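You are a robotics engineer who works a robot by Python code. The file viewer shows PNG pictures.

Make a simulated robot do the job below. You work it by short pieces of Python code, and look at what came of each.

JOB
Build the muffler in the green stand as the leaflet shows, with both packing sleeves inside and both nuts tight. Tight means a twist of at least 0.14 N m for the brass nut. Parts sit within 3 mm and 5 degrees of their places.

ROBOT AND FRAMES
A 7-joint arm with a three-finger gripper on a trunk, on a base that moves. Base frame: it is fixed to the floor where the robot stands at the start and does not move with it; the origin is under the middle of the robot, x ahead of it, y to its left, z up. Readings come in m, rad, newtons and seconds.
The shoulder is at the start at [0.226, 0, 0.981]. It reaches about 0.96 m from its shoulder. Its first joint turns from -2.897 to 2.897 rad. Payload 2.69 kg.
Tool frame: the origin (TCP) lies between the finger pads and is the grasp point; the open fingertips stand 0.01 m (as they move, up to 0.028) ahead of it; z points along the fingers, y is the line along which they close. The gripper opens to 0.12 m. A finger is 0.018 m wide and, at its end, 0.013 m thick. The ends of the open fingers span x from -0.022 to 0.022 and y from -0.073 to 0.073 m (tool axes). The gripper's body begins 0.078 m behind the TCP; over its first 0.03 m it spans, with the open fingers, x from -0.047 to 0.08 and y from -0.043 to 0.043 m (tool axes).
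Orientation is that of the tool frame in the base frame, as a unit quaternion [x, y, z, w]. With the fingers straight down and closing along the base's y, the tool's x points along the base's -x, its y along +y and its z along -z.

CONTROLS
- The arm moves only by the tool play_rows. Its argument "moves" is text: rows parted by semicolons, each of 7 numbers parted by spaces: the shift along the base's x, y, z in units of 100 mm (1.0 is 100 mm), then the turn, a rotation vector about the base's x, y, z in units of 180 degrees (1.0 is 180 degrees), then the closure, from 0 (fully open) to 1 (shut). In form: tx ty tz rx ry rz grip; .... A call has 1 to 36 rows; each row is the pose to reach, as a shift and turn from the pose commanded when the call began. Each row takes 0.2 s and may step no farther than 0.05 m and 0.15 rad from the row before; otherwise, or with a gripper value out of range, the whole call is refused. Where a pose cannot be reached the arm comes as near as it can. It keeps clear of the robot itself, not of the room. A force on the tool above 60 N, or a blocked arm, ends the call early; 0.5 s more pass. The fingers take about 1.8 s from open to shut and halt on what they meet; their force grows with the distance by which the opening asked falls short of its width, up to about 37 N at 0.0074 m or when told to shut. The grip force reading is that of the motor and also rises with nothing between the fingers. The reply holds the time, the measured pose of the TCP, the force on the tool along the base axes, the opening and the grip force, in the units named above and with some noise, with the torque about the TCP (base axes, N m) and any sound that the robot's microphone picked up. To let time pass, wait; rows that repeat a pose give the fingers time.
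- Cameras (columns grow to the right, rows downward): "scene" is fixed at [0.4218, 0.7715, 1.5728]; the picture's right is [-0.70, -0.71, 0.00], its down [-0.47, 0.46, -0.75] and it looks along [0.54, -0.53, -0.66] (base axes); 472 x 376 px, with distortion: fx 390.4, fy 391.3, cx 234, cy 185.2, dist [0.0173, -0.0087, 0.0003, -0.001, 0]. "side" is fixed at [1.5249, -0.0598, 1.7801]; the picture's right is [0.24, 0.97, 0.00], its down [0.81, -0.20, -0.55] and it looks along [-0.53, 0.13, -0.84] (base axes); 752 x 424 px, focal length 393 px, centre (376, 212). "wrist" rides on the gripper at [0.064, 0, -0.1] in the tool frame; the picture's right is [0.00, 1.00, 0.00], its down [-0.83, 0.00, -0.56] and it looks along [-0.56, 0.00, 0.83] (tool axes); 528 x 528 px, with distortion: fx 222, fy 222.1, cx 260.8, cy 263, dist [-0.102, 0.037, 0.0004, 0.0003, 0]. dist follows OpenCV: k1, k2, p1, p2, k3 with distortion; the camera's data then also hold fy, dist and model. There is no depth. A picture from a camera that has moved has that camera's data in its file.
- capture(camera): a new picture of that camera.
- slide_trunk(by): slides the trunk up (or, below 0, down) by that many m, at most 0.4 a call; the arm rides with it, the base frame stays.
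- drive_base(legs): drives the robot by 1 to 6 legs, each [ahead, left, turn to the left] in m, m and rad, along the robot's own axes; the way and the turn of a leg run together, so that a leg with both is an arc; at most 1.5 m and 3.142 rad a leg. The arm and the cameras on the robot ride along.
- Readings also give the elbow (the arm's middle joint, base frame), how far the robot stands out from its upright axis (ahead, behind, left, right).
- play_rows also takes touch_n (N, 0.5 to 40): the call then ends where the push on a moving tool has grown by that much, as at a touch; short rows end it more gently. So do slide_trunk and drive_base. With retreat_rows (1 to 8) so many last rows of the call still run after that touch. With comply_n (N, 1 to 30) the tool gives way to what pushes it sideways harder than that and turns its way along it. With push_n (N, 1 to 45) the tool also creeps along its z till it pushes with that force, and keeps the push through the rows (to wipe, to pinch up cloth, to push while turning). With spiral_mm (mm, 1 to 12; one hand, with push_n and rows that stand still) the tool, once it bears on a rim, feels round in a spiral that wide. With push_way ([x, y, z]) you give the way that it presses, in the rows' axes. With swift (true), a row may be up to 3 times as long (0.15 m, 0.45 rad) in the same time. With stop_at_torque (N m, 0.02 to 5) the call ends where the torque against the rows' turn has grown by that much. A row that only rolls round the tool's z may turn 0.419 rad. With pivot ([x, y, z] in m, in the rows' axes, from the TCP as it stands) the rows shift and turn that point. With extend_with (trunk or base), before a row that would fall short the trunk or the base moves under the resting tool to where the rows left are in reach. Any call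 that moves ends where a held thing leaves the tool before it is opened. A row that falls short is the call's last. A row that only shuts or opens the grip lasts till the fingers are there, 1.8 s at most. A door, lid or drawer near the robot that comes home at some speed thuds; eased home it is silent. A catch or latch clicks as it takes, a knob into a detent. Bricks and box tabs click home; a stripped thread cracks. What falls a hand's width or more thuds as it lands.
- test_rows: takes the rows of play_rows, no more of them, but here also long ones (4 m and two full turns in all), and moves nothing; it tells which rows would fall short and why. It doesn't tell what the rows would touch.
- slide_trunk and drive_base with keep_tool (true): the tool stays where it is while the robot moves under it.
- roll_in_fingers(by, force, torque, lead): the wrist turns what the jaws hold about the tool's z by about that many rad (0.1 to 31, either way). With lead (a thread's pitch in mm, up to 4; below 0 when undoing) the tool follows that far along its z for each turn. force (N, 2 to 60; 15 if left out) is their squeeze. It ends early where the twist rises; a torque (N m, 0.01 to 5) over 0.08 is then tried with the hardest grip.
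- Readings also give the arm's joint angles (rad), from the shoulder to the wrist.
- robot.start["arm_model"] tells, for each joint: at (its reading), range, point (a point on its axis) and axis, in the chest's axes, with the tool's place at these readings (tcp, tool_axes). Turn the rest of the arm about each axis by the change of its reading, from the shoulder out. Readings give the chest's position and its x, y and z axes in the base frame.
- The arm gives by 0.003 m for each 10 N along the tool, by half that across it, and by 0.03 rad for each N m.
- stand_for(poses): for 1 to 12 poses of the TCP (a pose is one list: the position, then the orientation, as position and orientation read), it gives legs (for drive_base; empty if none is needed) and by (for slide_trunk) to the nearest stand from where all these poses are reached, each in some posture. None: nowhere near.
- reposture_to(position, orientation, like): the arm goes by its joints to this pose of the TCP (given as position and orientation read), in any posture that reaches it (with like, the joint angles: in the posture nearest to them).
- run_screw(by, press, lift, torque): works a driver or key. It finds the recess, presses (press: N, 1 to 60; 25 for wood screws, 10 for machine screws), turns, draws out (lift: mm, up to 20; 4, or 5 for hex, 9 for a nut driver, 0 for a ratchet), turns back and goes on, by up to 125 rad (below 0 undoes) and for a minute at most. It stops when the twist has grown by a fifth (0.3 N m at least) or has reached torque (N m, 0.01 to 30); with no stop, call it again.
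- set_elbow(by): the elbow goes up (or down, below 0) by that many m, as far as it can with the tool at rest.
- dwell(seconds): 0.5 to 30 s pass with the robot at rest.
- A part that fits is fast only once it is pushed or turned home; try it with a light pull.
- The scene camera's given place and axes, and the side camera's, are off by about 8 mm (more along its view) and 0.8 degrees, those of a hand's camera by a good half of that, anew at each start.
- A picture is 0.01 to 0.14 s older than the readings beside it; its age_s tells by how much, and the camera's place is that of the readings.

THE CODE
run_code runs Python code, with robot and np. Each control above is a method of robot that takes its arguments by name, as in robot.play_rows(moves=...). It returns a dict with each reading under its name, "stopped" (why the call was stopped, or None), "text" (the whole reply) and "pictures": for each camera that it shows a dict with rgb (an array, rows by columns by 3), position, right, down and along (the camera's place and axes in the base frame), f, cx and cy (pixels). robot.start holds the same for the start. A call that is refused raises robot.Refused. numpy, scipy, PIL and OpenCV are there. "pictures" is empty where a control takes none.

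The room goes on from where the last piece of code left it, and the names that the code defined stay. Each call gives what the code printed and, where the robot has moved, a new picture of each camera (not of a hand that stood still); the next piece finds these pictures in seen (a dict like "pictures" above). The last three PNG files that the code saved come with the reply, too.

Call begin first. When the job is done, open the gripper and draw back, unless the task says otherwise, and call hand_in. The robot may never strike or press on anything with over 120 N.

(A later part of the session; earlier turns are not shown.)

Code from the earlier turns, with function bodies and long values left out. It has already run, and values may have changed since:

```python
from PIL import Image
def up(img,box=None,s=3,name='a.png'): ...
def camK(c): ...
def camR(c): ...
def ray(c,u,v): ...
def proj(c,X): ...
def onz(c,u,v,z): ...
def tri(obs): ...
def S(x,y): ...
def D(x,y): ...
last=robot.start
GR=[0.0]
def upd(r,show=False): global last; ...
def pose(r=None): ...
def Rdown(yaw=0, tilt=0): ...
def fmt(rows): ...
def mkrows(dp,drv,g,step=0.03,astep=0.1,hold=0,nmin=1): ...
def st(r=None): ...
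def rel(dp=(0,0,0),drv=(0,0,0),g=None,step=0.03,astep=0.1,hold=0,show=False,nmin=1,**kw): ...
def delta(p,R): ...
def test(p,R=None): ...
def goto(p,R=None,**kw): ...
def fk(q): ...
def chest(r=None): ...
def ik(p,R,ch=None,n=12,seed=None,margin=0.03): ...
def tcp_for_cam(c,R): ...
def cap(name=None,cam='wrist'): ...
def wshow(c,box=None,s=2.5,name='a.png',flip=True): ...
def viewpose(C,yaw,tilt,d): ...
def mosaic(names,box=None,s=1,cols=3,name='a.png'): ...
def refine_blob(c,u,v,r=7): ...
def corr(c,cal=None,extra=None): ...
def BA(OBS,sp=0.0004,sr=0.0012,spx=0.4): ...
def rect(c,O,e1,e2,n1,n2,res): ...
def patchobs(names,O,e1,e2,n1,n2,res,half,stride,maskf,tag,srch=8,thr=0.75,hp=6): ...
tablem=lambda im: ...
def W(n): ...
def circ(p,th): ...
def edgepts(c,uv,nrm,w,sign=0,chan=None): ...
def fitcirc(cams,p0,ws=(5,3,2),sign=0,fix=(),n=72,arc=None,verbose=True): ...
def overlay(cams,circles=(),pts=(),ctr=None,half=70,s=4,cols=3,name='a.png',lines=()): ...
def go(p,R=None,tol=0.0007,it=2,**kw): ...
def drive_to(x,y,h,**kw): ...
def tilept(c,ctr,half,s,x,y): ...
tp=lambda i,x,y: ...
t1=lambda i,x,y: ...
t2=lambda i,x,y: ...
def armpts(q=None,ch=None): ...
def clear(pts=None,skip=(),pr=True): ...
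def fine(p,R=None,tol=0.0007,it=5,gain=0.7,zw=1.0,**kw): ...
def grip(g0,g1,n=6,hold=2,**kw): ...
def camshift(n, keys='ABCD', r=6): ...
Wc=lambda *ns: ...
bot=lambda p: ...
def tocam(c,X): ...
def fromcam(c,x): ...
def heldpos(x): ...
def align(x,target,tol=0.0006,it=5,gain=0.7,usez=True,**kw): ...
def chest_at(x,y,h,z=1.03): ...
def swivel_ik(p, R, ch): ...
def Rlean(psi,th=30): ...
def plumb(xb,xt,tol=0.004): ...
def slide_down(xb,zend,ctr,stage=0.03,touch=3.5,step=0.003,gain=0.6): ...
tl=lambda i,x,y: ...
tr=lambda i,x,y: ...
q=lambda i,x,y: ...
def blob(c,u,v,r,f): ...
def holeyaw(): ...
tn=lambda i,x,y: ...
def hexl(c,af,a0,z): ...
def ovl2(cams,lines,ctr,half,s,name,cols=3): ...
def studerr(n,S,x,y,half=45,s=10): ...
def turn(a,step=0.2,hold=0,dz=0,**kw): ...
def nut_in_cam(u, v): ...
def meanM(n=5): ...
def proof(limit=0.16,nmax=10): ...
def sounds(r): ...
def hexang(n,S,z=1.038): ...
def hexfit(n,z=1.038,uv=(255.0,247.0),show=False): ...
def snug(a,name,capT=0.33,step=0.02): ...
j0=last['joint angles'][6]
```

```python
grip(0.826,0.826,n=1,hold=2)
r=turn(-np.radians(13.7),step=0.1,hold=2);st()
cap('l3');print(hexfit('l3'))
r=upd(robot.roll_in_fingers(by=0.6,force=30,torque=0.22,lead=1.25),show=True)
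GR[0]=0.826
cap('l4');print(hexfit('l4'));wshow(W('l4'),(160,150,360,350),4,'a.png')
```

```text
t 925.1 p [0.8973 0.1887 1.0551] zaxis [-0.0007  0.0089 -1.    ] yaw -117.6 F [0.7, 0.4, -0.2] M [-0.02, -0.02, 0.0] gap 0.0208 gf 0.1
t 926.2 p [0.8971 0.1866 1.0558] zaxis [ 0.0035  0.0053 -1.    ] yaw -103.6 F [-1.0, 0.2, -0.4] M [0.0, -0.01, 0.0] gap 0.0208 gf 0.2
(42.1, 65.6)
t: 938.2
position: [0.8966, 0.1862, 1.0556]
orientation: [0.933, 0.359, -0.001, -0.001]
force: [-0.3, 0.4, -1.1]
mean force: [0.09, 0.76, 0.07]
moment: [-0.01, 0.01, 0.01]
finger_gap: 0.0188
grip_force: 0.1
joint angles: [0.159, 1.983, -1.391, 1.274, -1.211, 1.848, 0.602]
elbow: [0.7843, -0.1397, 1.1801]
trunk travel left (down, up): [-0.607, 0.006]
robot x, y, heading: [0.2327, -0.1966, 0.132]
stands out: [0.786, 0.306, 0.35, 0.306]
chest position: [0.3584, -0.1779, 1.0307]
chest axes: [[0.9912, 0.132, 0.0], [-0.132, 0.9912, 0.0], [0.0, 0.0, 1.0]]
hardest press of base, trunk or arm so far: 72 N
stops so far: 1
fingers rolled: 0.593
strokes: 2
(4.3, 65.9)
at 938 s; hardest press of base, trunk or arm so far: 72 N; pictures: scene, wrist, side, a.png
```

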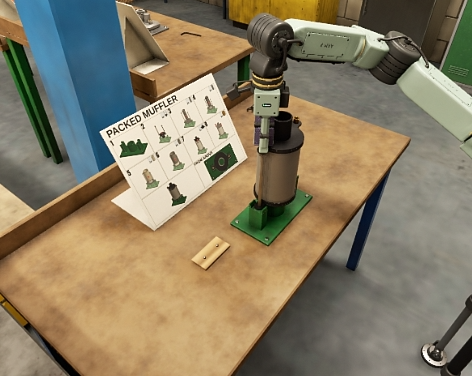

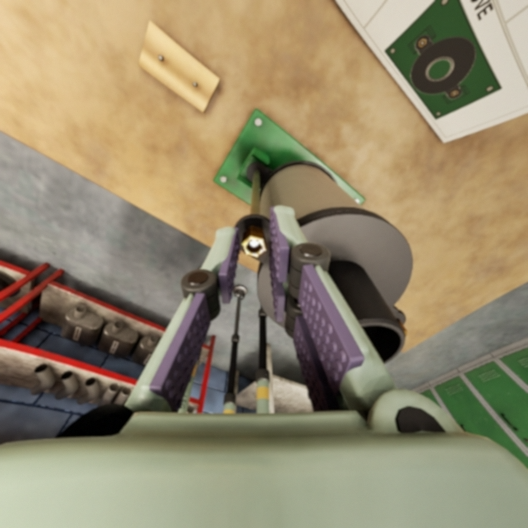

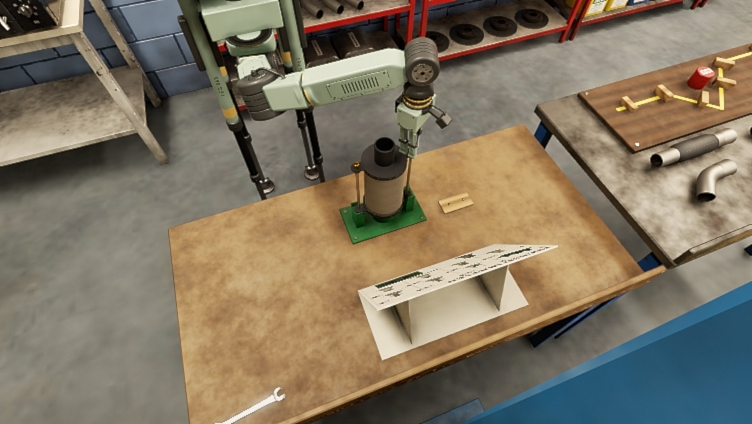

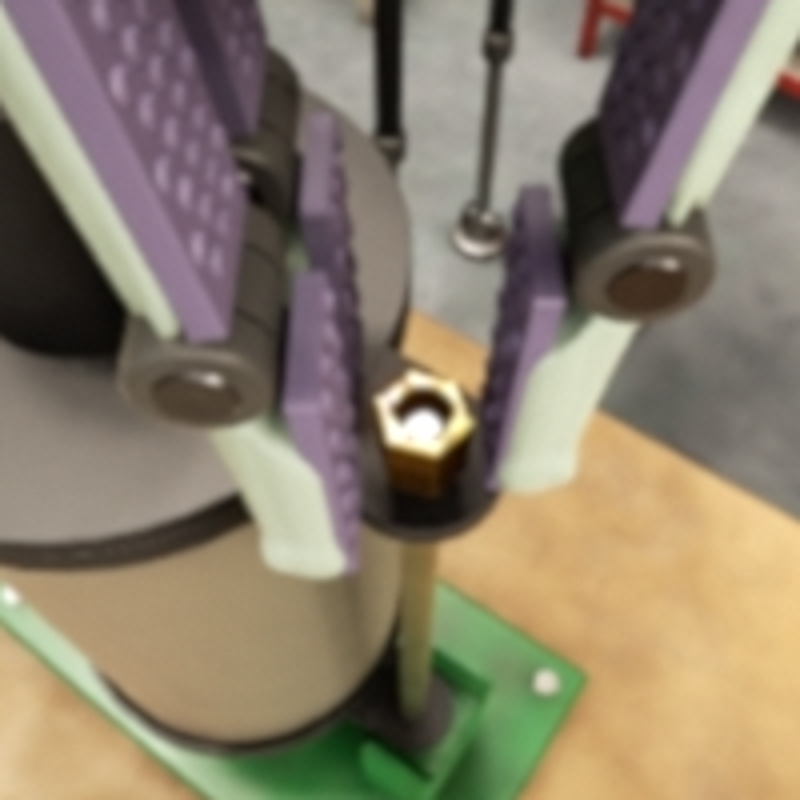

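```python
r=upd(robot.roll_in_fingers(by=0.6,force=30,torque=0.22,lead=1.25),show=True)
GR[0]=0.826
cap('l5');print(hexfit('l5'));wshow(W('l5'),(160,150,360,350),4,'a.png');st()
```

```text
t: 944.6
position: [0.896, 0.1882, 1.0562]
orientation: [0.998, 0.066, 0.001, -0.001]
force: [-0.4, -1.3, 0.4]
mean force: [0.19, 0.2, -0.29]
moment: [0.01, 0.04, -0.02]
finger_gap: 0.0209
grip_force: 0.1
joint angles: [0.166, 2.059, -1.492, 1.272, -1.119, 1.775, 1.173]
elbow: [0.776, -0.1411, 1.2042]
trunk travel left (down, up): [-0.607, 0.006]
robot x, y, heading: [0.2327, -0.1966, 0.132]
stands out: [0.795, 0.306, 0.34, 0.306]
chest position: [0.3591, -0.179, 1.0311]
chest axes: [[0.9912, 0.132, 0.0], [-0.132, 0.9912, 0.0], [0.0, 0.0, 1.0]]
hardest press of base, trunk or arm so far: 72 N
stops so far: 1
fingers rolled: 0.593
strokes: 1
(5.1, 63.5)
t 944.6 p [0.896  0.1882 1.0562] zaxis [ 0.0019  0.0021 -1.    ] yaw -172.4 F [-0.4, -1.3, 0.4] M [0.01, 0.04, -0.02] gap 0.0209 gf 0.1
at 945 s; hardest press of base, trunk or arm so far: 72 N; pictures: scene, wrist, side, a.png
```

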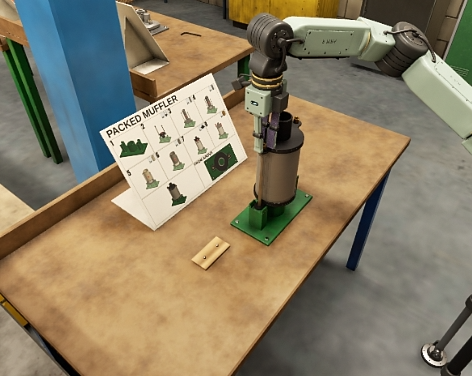

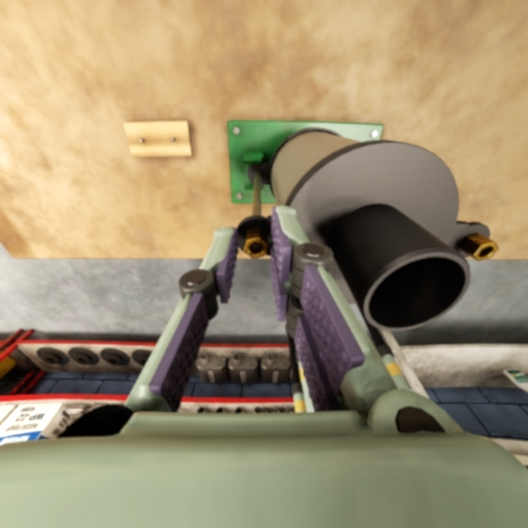

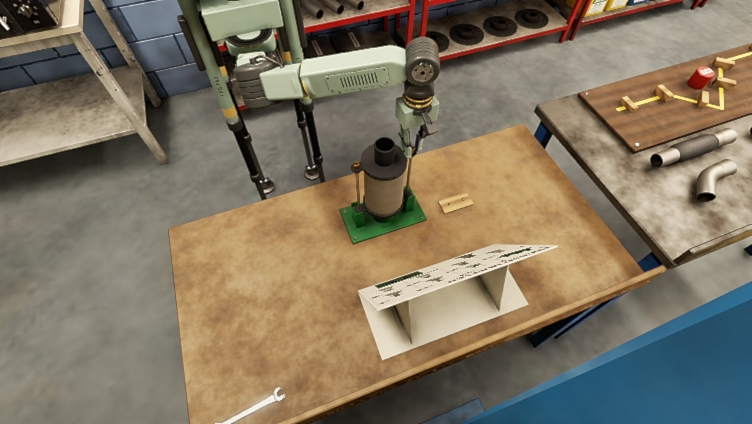

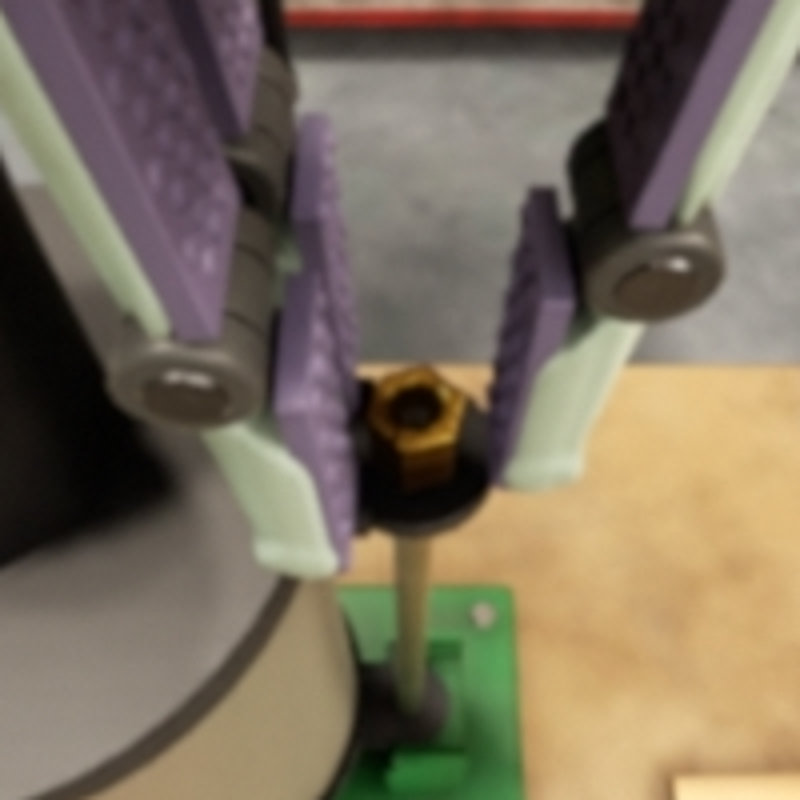

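```python
GR[0]=0.826
r=turn(-np.radians(46.4),step=0.2,hold=2);st()
cap('l6');c=W('l6');print(hexfit('l6'),'nut',onz(c,255,247,1.038));wshow(c,(160,150,360,350),4,'a.png')
```

```text
t 946.2 p [0.8973 0.1876 1.0546] zaxis [-0.0063 -0.0009 -1.    ] yaw -125.9 F [-0.6, -0.6, 0.5] M [0.0, 0.01, 0.02] gap 0.0209 gf 0.1
(5.4, 64.5) nut [0.8984 0.1868 1.038 ]
at 946 s; hardest press of base, trunk or arm so far: 72 N; pictures: scene, wrist, side, a.png
```

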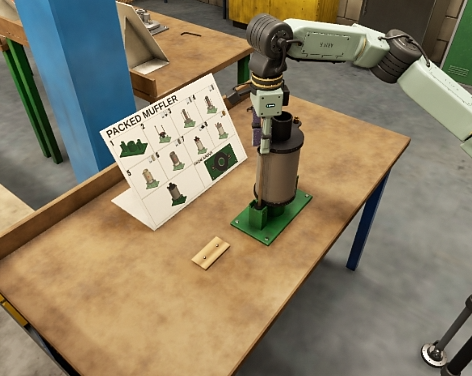

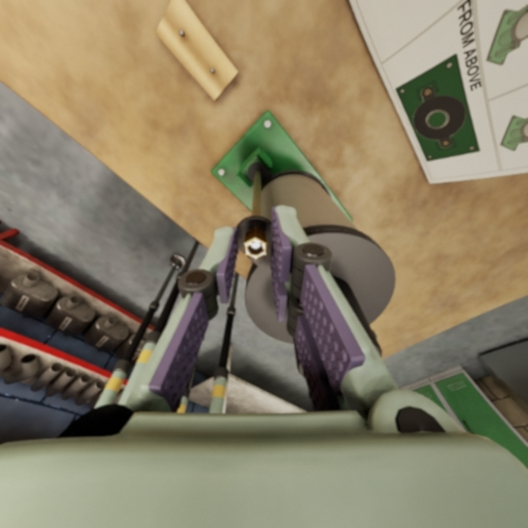

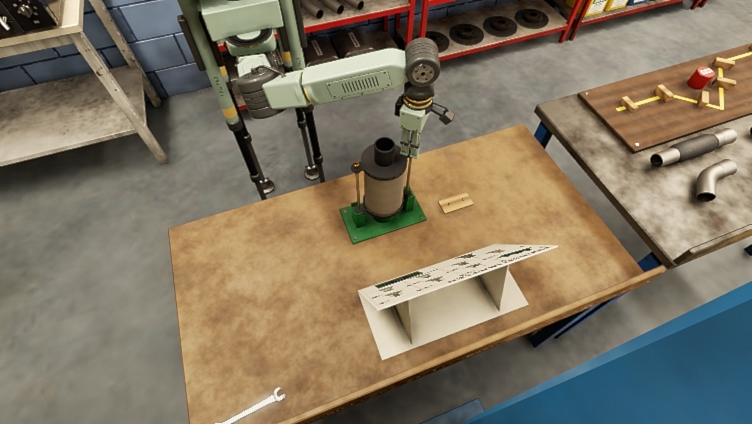

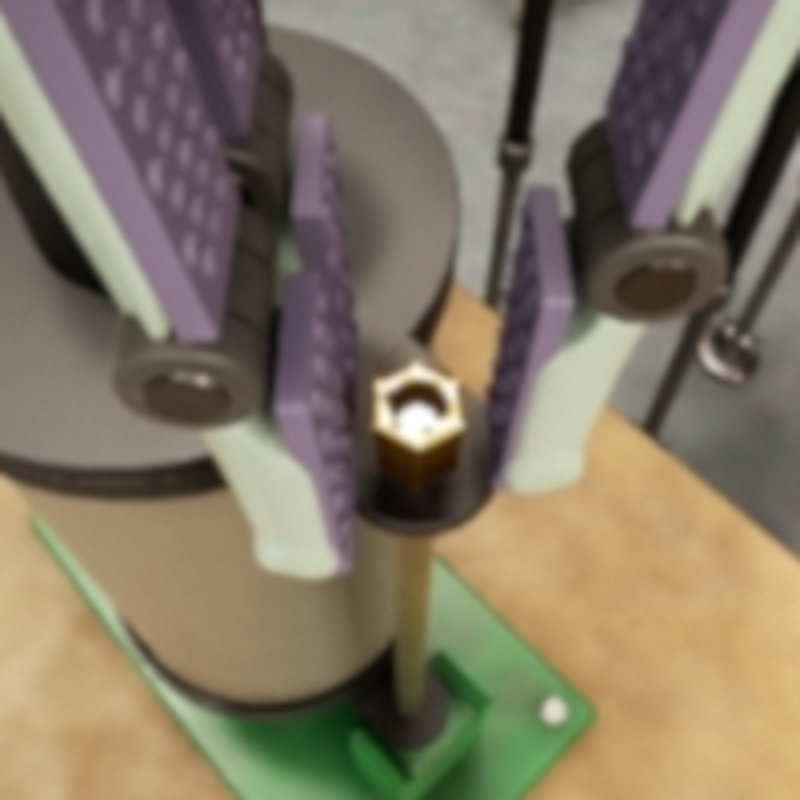

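```python
grip(0.826,1.0,n=1,hold=3)
j0=last['joint angles'][6];print('M0',meanM(3))
r=turn(0.24,step=0.08,stop_at_torque=0.2);sounds(r);print(r['text'][:420])
ms=[]
for i in range(4):
    upd(robot.dwell(seconds=0.5));ms.append(last['moment'][2]);sounds(last)
print('wrist %.1f'%np.degrees(last['joint angles'][6]-j0),ms,'gap',last['finger_gap'],last['force'])
grip(0.826,0.826,n=1,hold=2)
cap('l7');c=W('l7');print(hexfit('l7'));wshow(c,(160,150,360,350),4,'a.png')
```

```text
t 947.8 p [0.8967 0.1882 1.0555] zaxis [-0.0018 -0.0009 -1.    ] yaw -125.9 F [1.6, -1.0, 0.4] M [0.02, 0.01, -0.06] gap 0.0121 gf 37.1
M0 (array([-0.02  , -0.0467,  0.0067]), array([ 1.5   ,  0.2   , -0.0333]))
STOPPED: stopped in row 2: the torque grew by the amount asked; the commanded pose is now the measured one
t: 950.1
position: [0.8969, 0.1883, 1.0555]
orientation: [0.901, 0.434, -0.003, -0.001]
force: [-0.4, 0.8, -0.1]
moment: [0.03, -0.03, -0.18]
finger_gap: 0.0114
grip_force: 36.9
joint angles: [0.159, 1.998, -1.415, 1.272, -1.19, 1.829, 0.433]
elbow: [0.7826, -0.1413, 1.1869]
joints allow a turn about the tool's z of: [2.618, -3.491]
trunk travel left (down, up): [-0.608, 0.005]
robot x, y, heading: [0.2327, -0.1966, 
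wrist 2.2 [-0.03, -0.07, -0.01, -0.01] gap 0.0114 [0.1, -0.3, 0.7]
t 953.1 p [0.8969 0.1883 1.0555] zaxis [-0.0045  0.0001 -1.    ] yaw -128.3 F [-0.3, -0.1, -0.7] M [-0.03, -0.03, -0.04] gap 0.021 gf 0.0
(6.5, 64.5)
at 953 s; hardest press of base, trunk or arm so far: 72 N; pictures: scene, wrist, side, a.png
```

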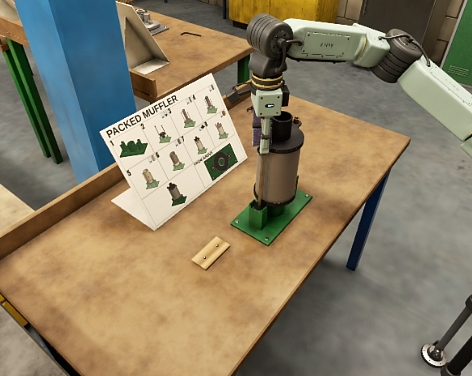

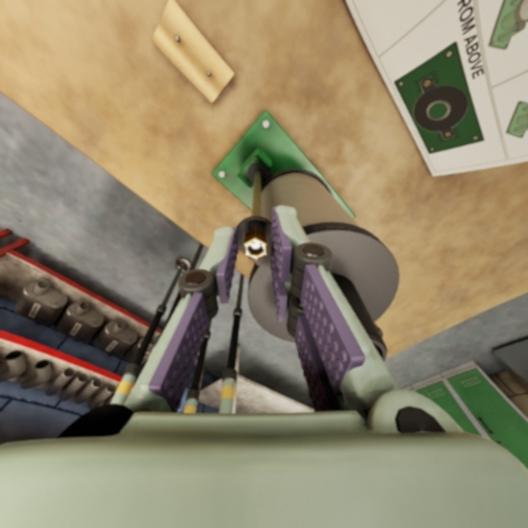

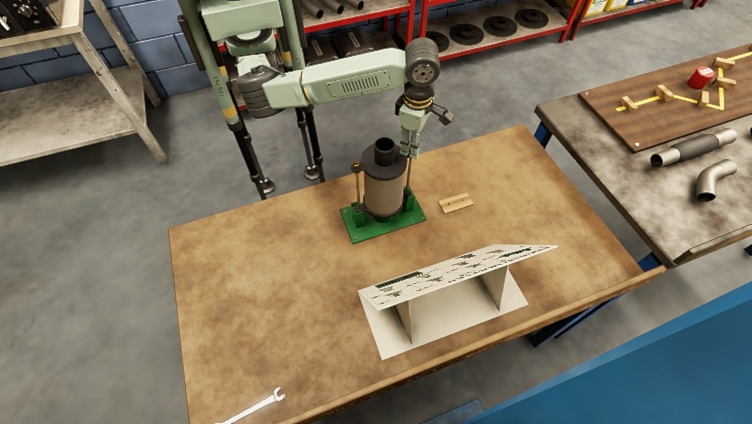

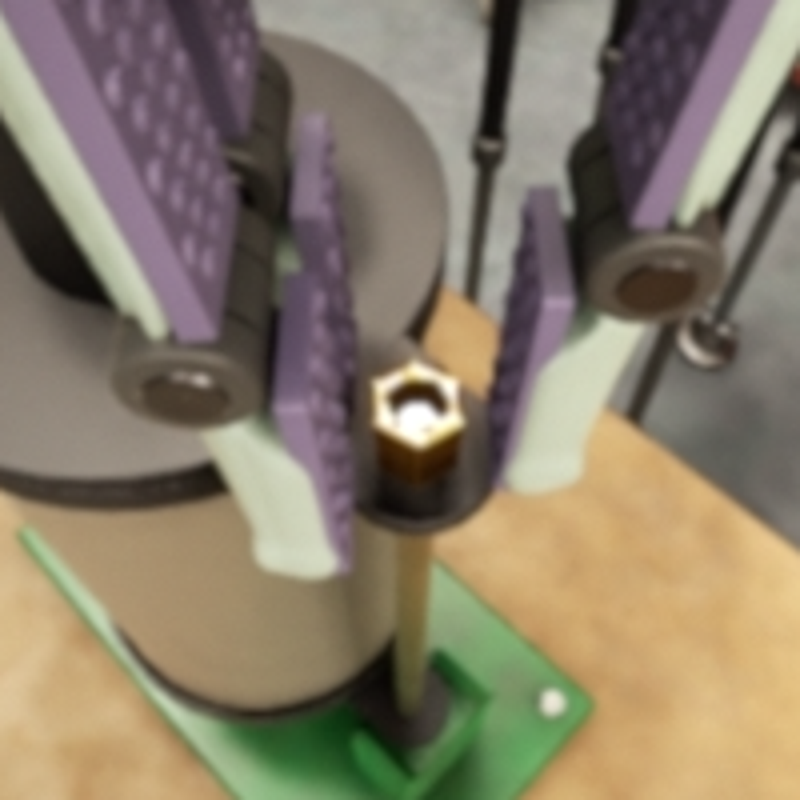

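```python
GR[0]=0.826
r=rel((0,0,0.06),step=0.005,touch_n=3);st()
if not r['stopped']:
    r=rel((0.0,0.10,0.0),step=0.02,touch_n=5);st()
print(last['joint angles'],last['elbow'])
```

```text
t 956.0 p [0.8972 0.189  1.1154] zaxis [-0.0035  0.0027 -1.    ] yaw -128.3 F [0.1, 0.4, -0.1] M [0.0, -0.01, 0.0] gap 0.021 gf 0.2
t 960.5 p [0.899  0.2883 1.1148] zaxis [-0.0045  0.0001 -1.    ] yaw -128.2 F [-0.2, 1.0, 0.2] M [-0.02, 0.01, -0.03] gap 0.021 gf 0.2
[-0.326, 2.056, -1.55, 0.602, -1.292, 1.977, 0.222] [0.7277, 0.0049, 1.1992]
at 960 s; hardest press of base, trunk or arm so far: 72 N; pictures: scene, wrist, side
```

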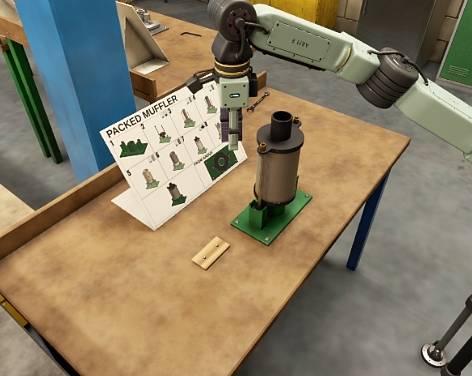

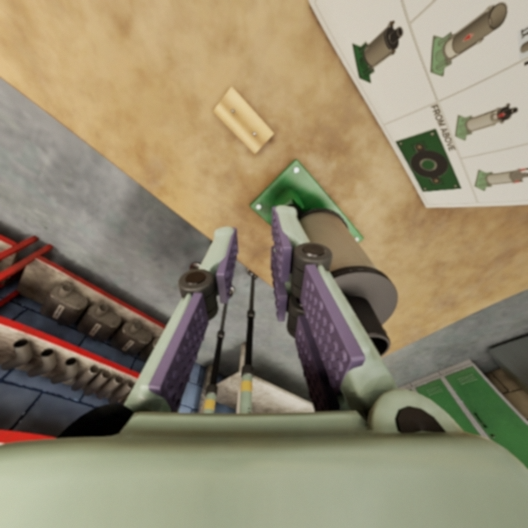

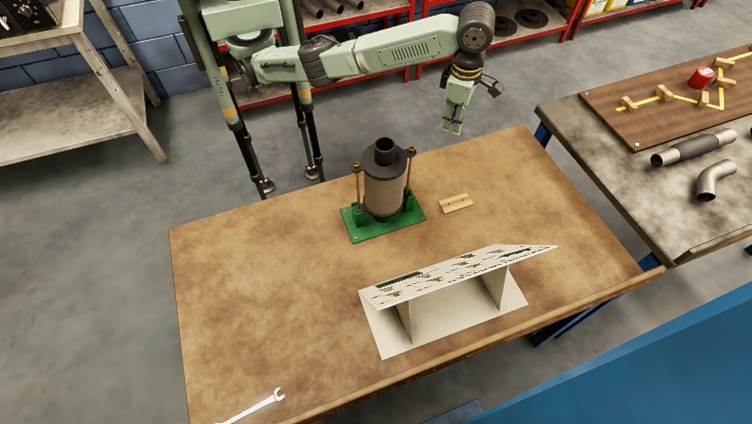

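```python
grip(0.826,0.0,n=3,hold=6)
p=np.array([0.80,0.26,1.115]);R=Rdown(-54,25)
print(test(p,R))
```

```text
t 963.6 p [0.8989 0.2883 1.1149] zaxis [-0.0045  0.0001 -1.    ] yaw -128.2 F [-0.3, 0.0, -0.3] M [-0.01, -0.01, 0.01] gap 0.1197 gf 0.0
would fall short: row 6, 7, 8, 9, 10, 11, 12 (row 6: joint 2, 6 at its end (1 is at the shoulder); short by 0.009 m and 0.122 rad; another posture of the arm reaches the last pose; with extend_with the robot looks for a place from which the rows are in reach)
{'stopped': None, 'text': 'would fall short: row 6, 7, 8, 9, 10, 11, 12 (row 6: joint 2, 6 at its end (1 is at the shoulder); short by 0.009 m and 0.122 rad; another posture of the arm reaches the last pose; with extend_with the robot looks for a place from which the rows are in reach)', 'would fall short': 'row 6, 7, 8, 9, 10, 11, 12 (row 6: joint 2, 6 at its end (1 is at the shoulder); short by 0.009 m and 0.122 rad; another posture of the arm reaches the last pose; with extend_with the robot looks for a place from which the rows are in reach)', 'pictures': {}}
at 964 s; hardest press of base, trunk or arm so far: 72 N; pictures: scene, wrist, side
```

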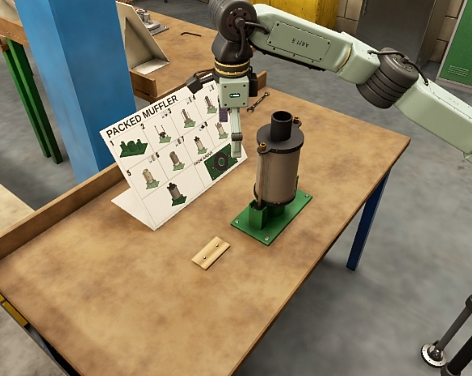

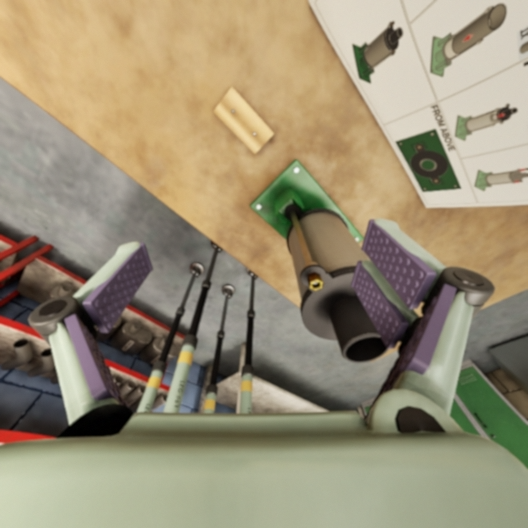

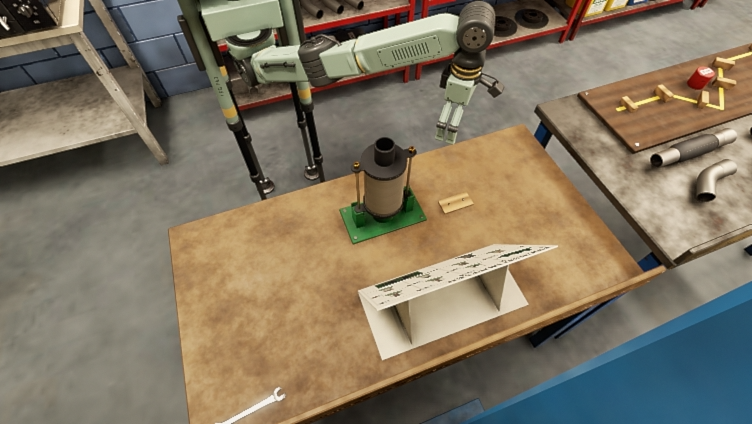

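```python
r=upd(robot.drive_base(legs=[[-0.15,0,0]]));st();print(last['robot x, y, heading'])
GR[0]=0.0
r=turn(-np.radians(85),step=0.2,hold=2);st()
cap('fin');wshow(W('fin'),(130,110,400,400),3,'a.png')
for k,box,n in (('scene',(220,95,330,255),'b.png'),('side',(330,125,440,255),'c.png')):
    c=robot.capture(camera=k)['pictures'][k]
    Image.fromarray(np.asarray(c['rgb']).astype(np.uint8)).crop(box).resize(((box[2]-box[0])*5,(box[3]-box[1])*5),Image.BICUBIC).save(n)
```

```text
t 965.3 p [0.7517 0.2694 1.1157] zaxis [-0.0036 -0.0017 -1.    ] yaw -128.2 F [-0.2, -0.8, 1.1] M [0.0, 0.0, -0.01] gap 0.1197 gf 0.1
[0.0842, -0.213, 0.134]
t 967.4 p [0.751  0.2684 1.1159] zaxis [-0.0015 -0.0037 -1.    ] yaw -43.1 F [0.6, 0.2, 0.7] M [-0.03, -0.01, 0.0] gap 0.1197 gf 0.1
at 967 s; hardest press of base, trunk or arm so far: 72 N; pictures: scene, wrist, side, a.png, b.png, c.png
```

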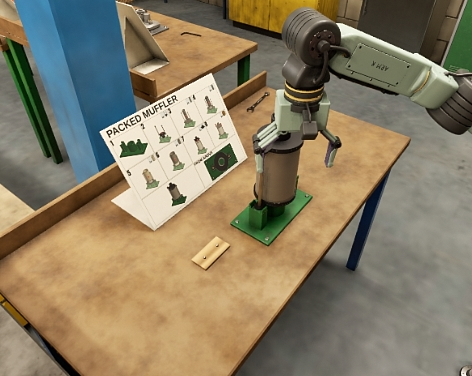

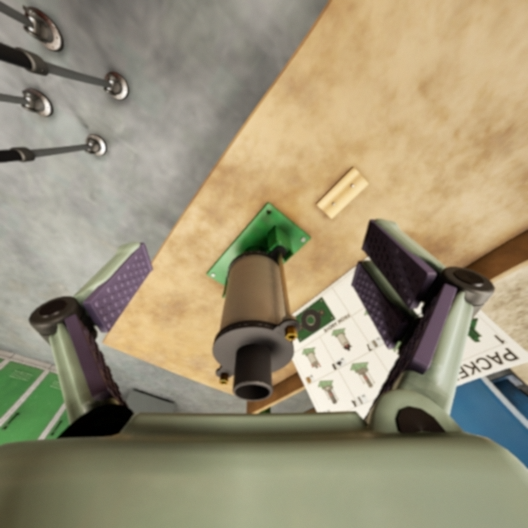

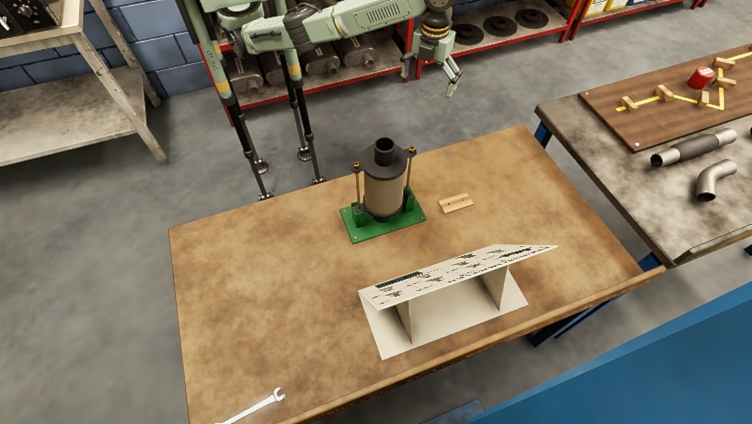

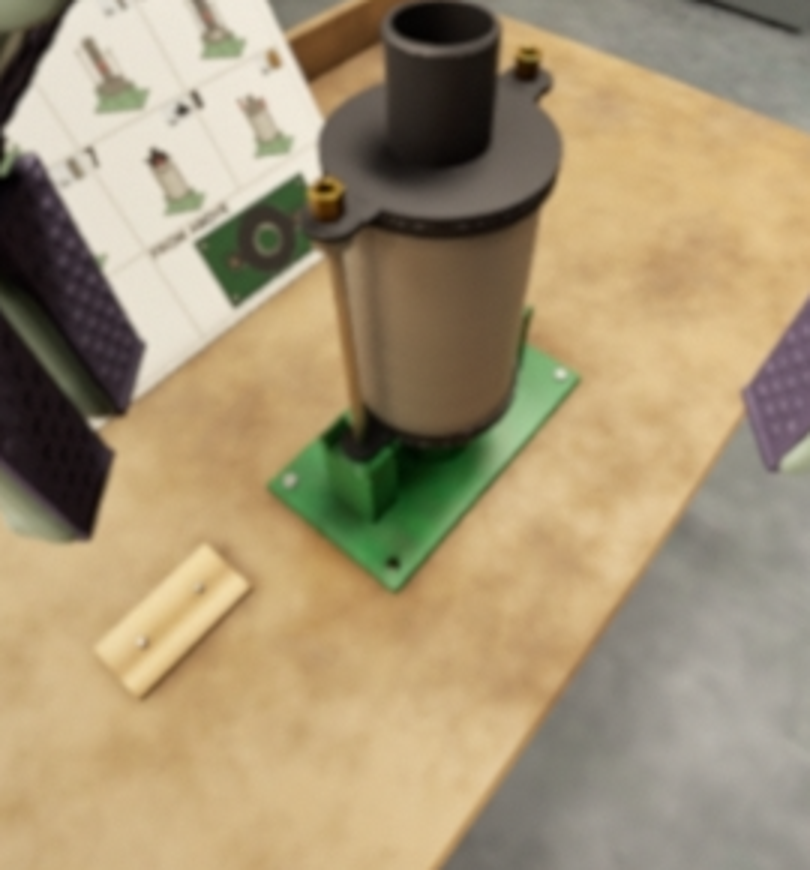

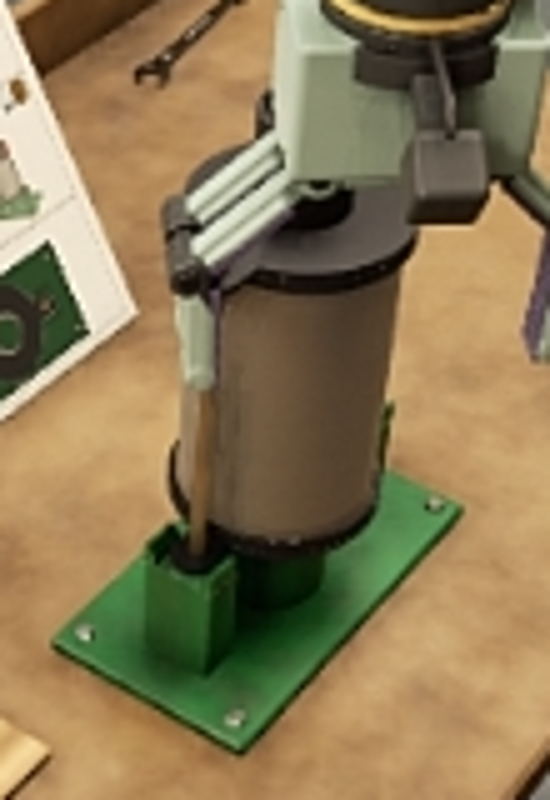

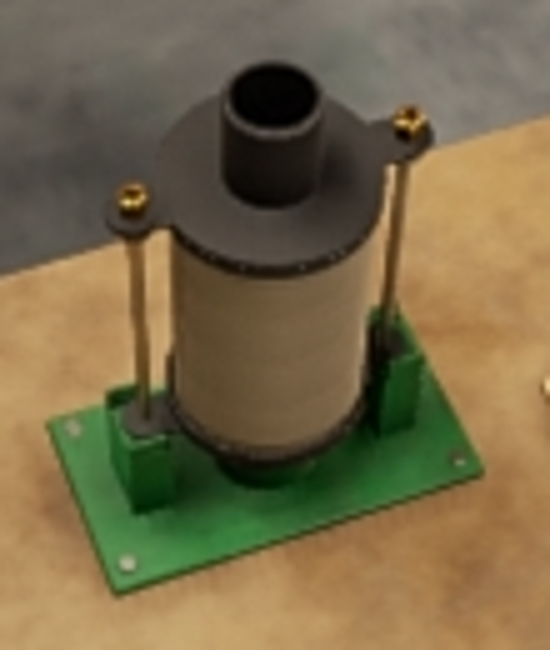

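Request:
hand_in()

```text
Handed in.
```

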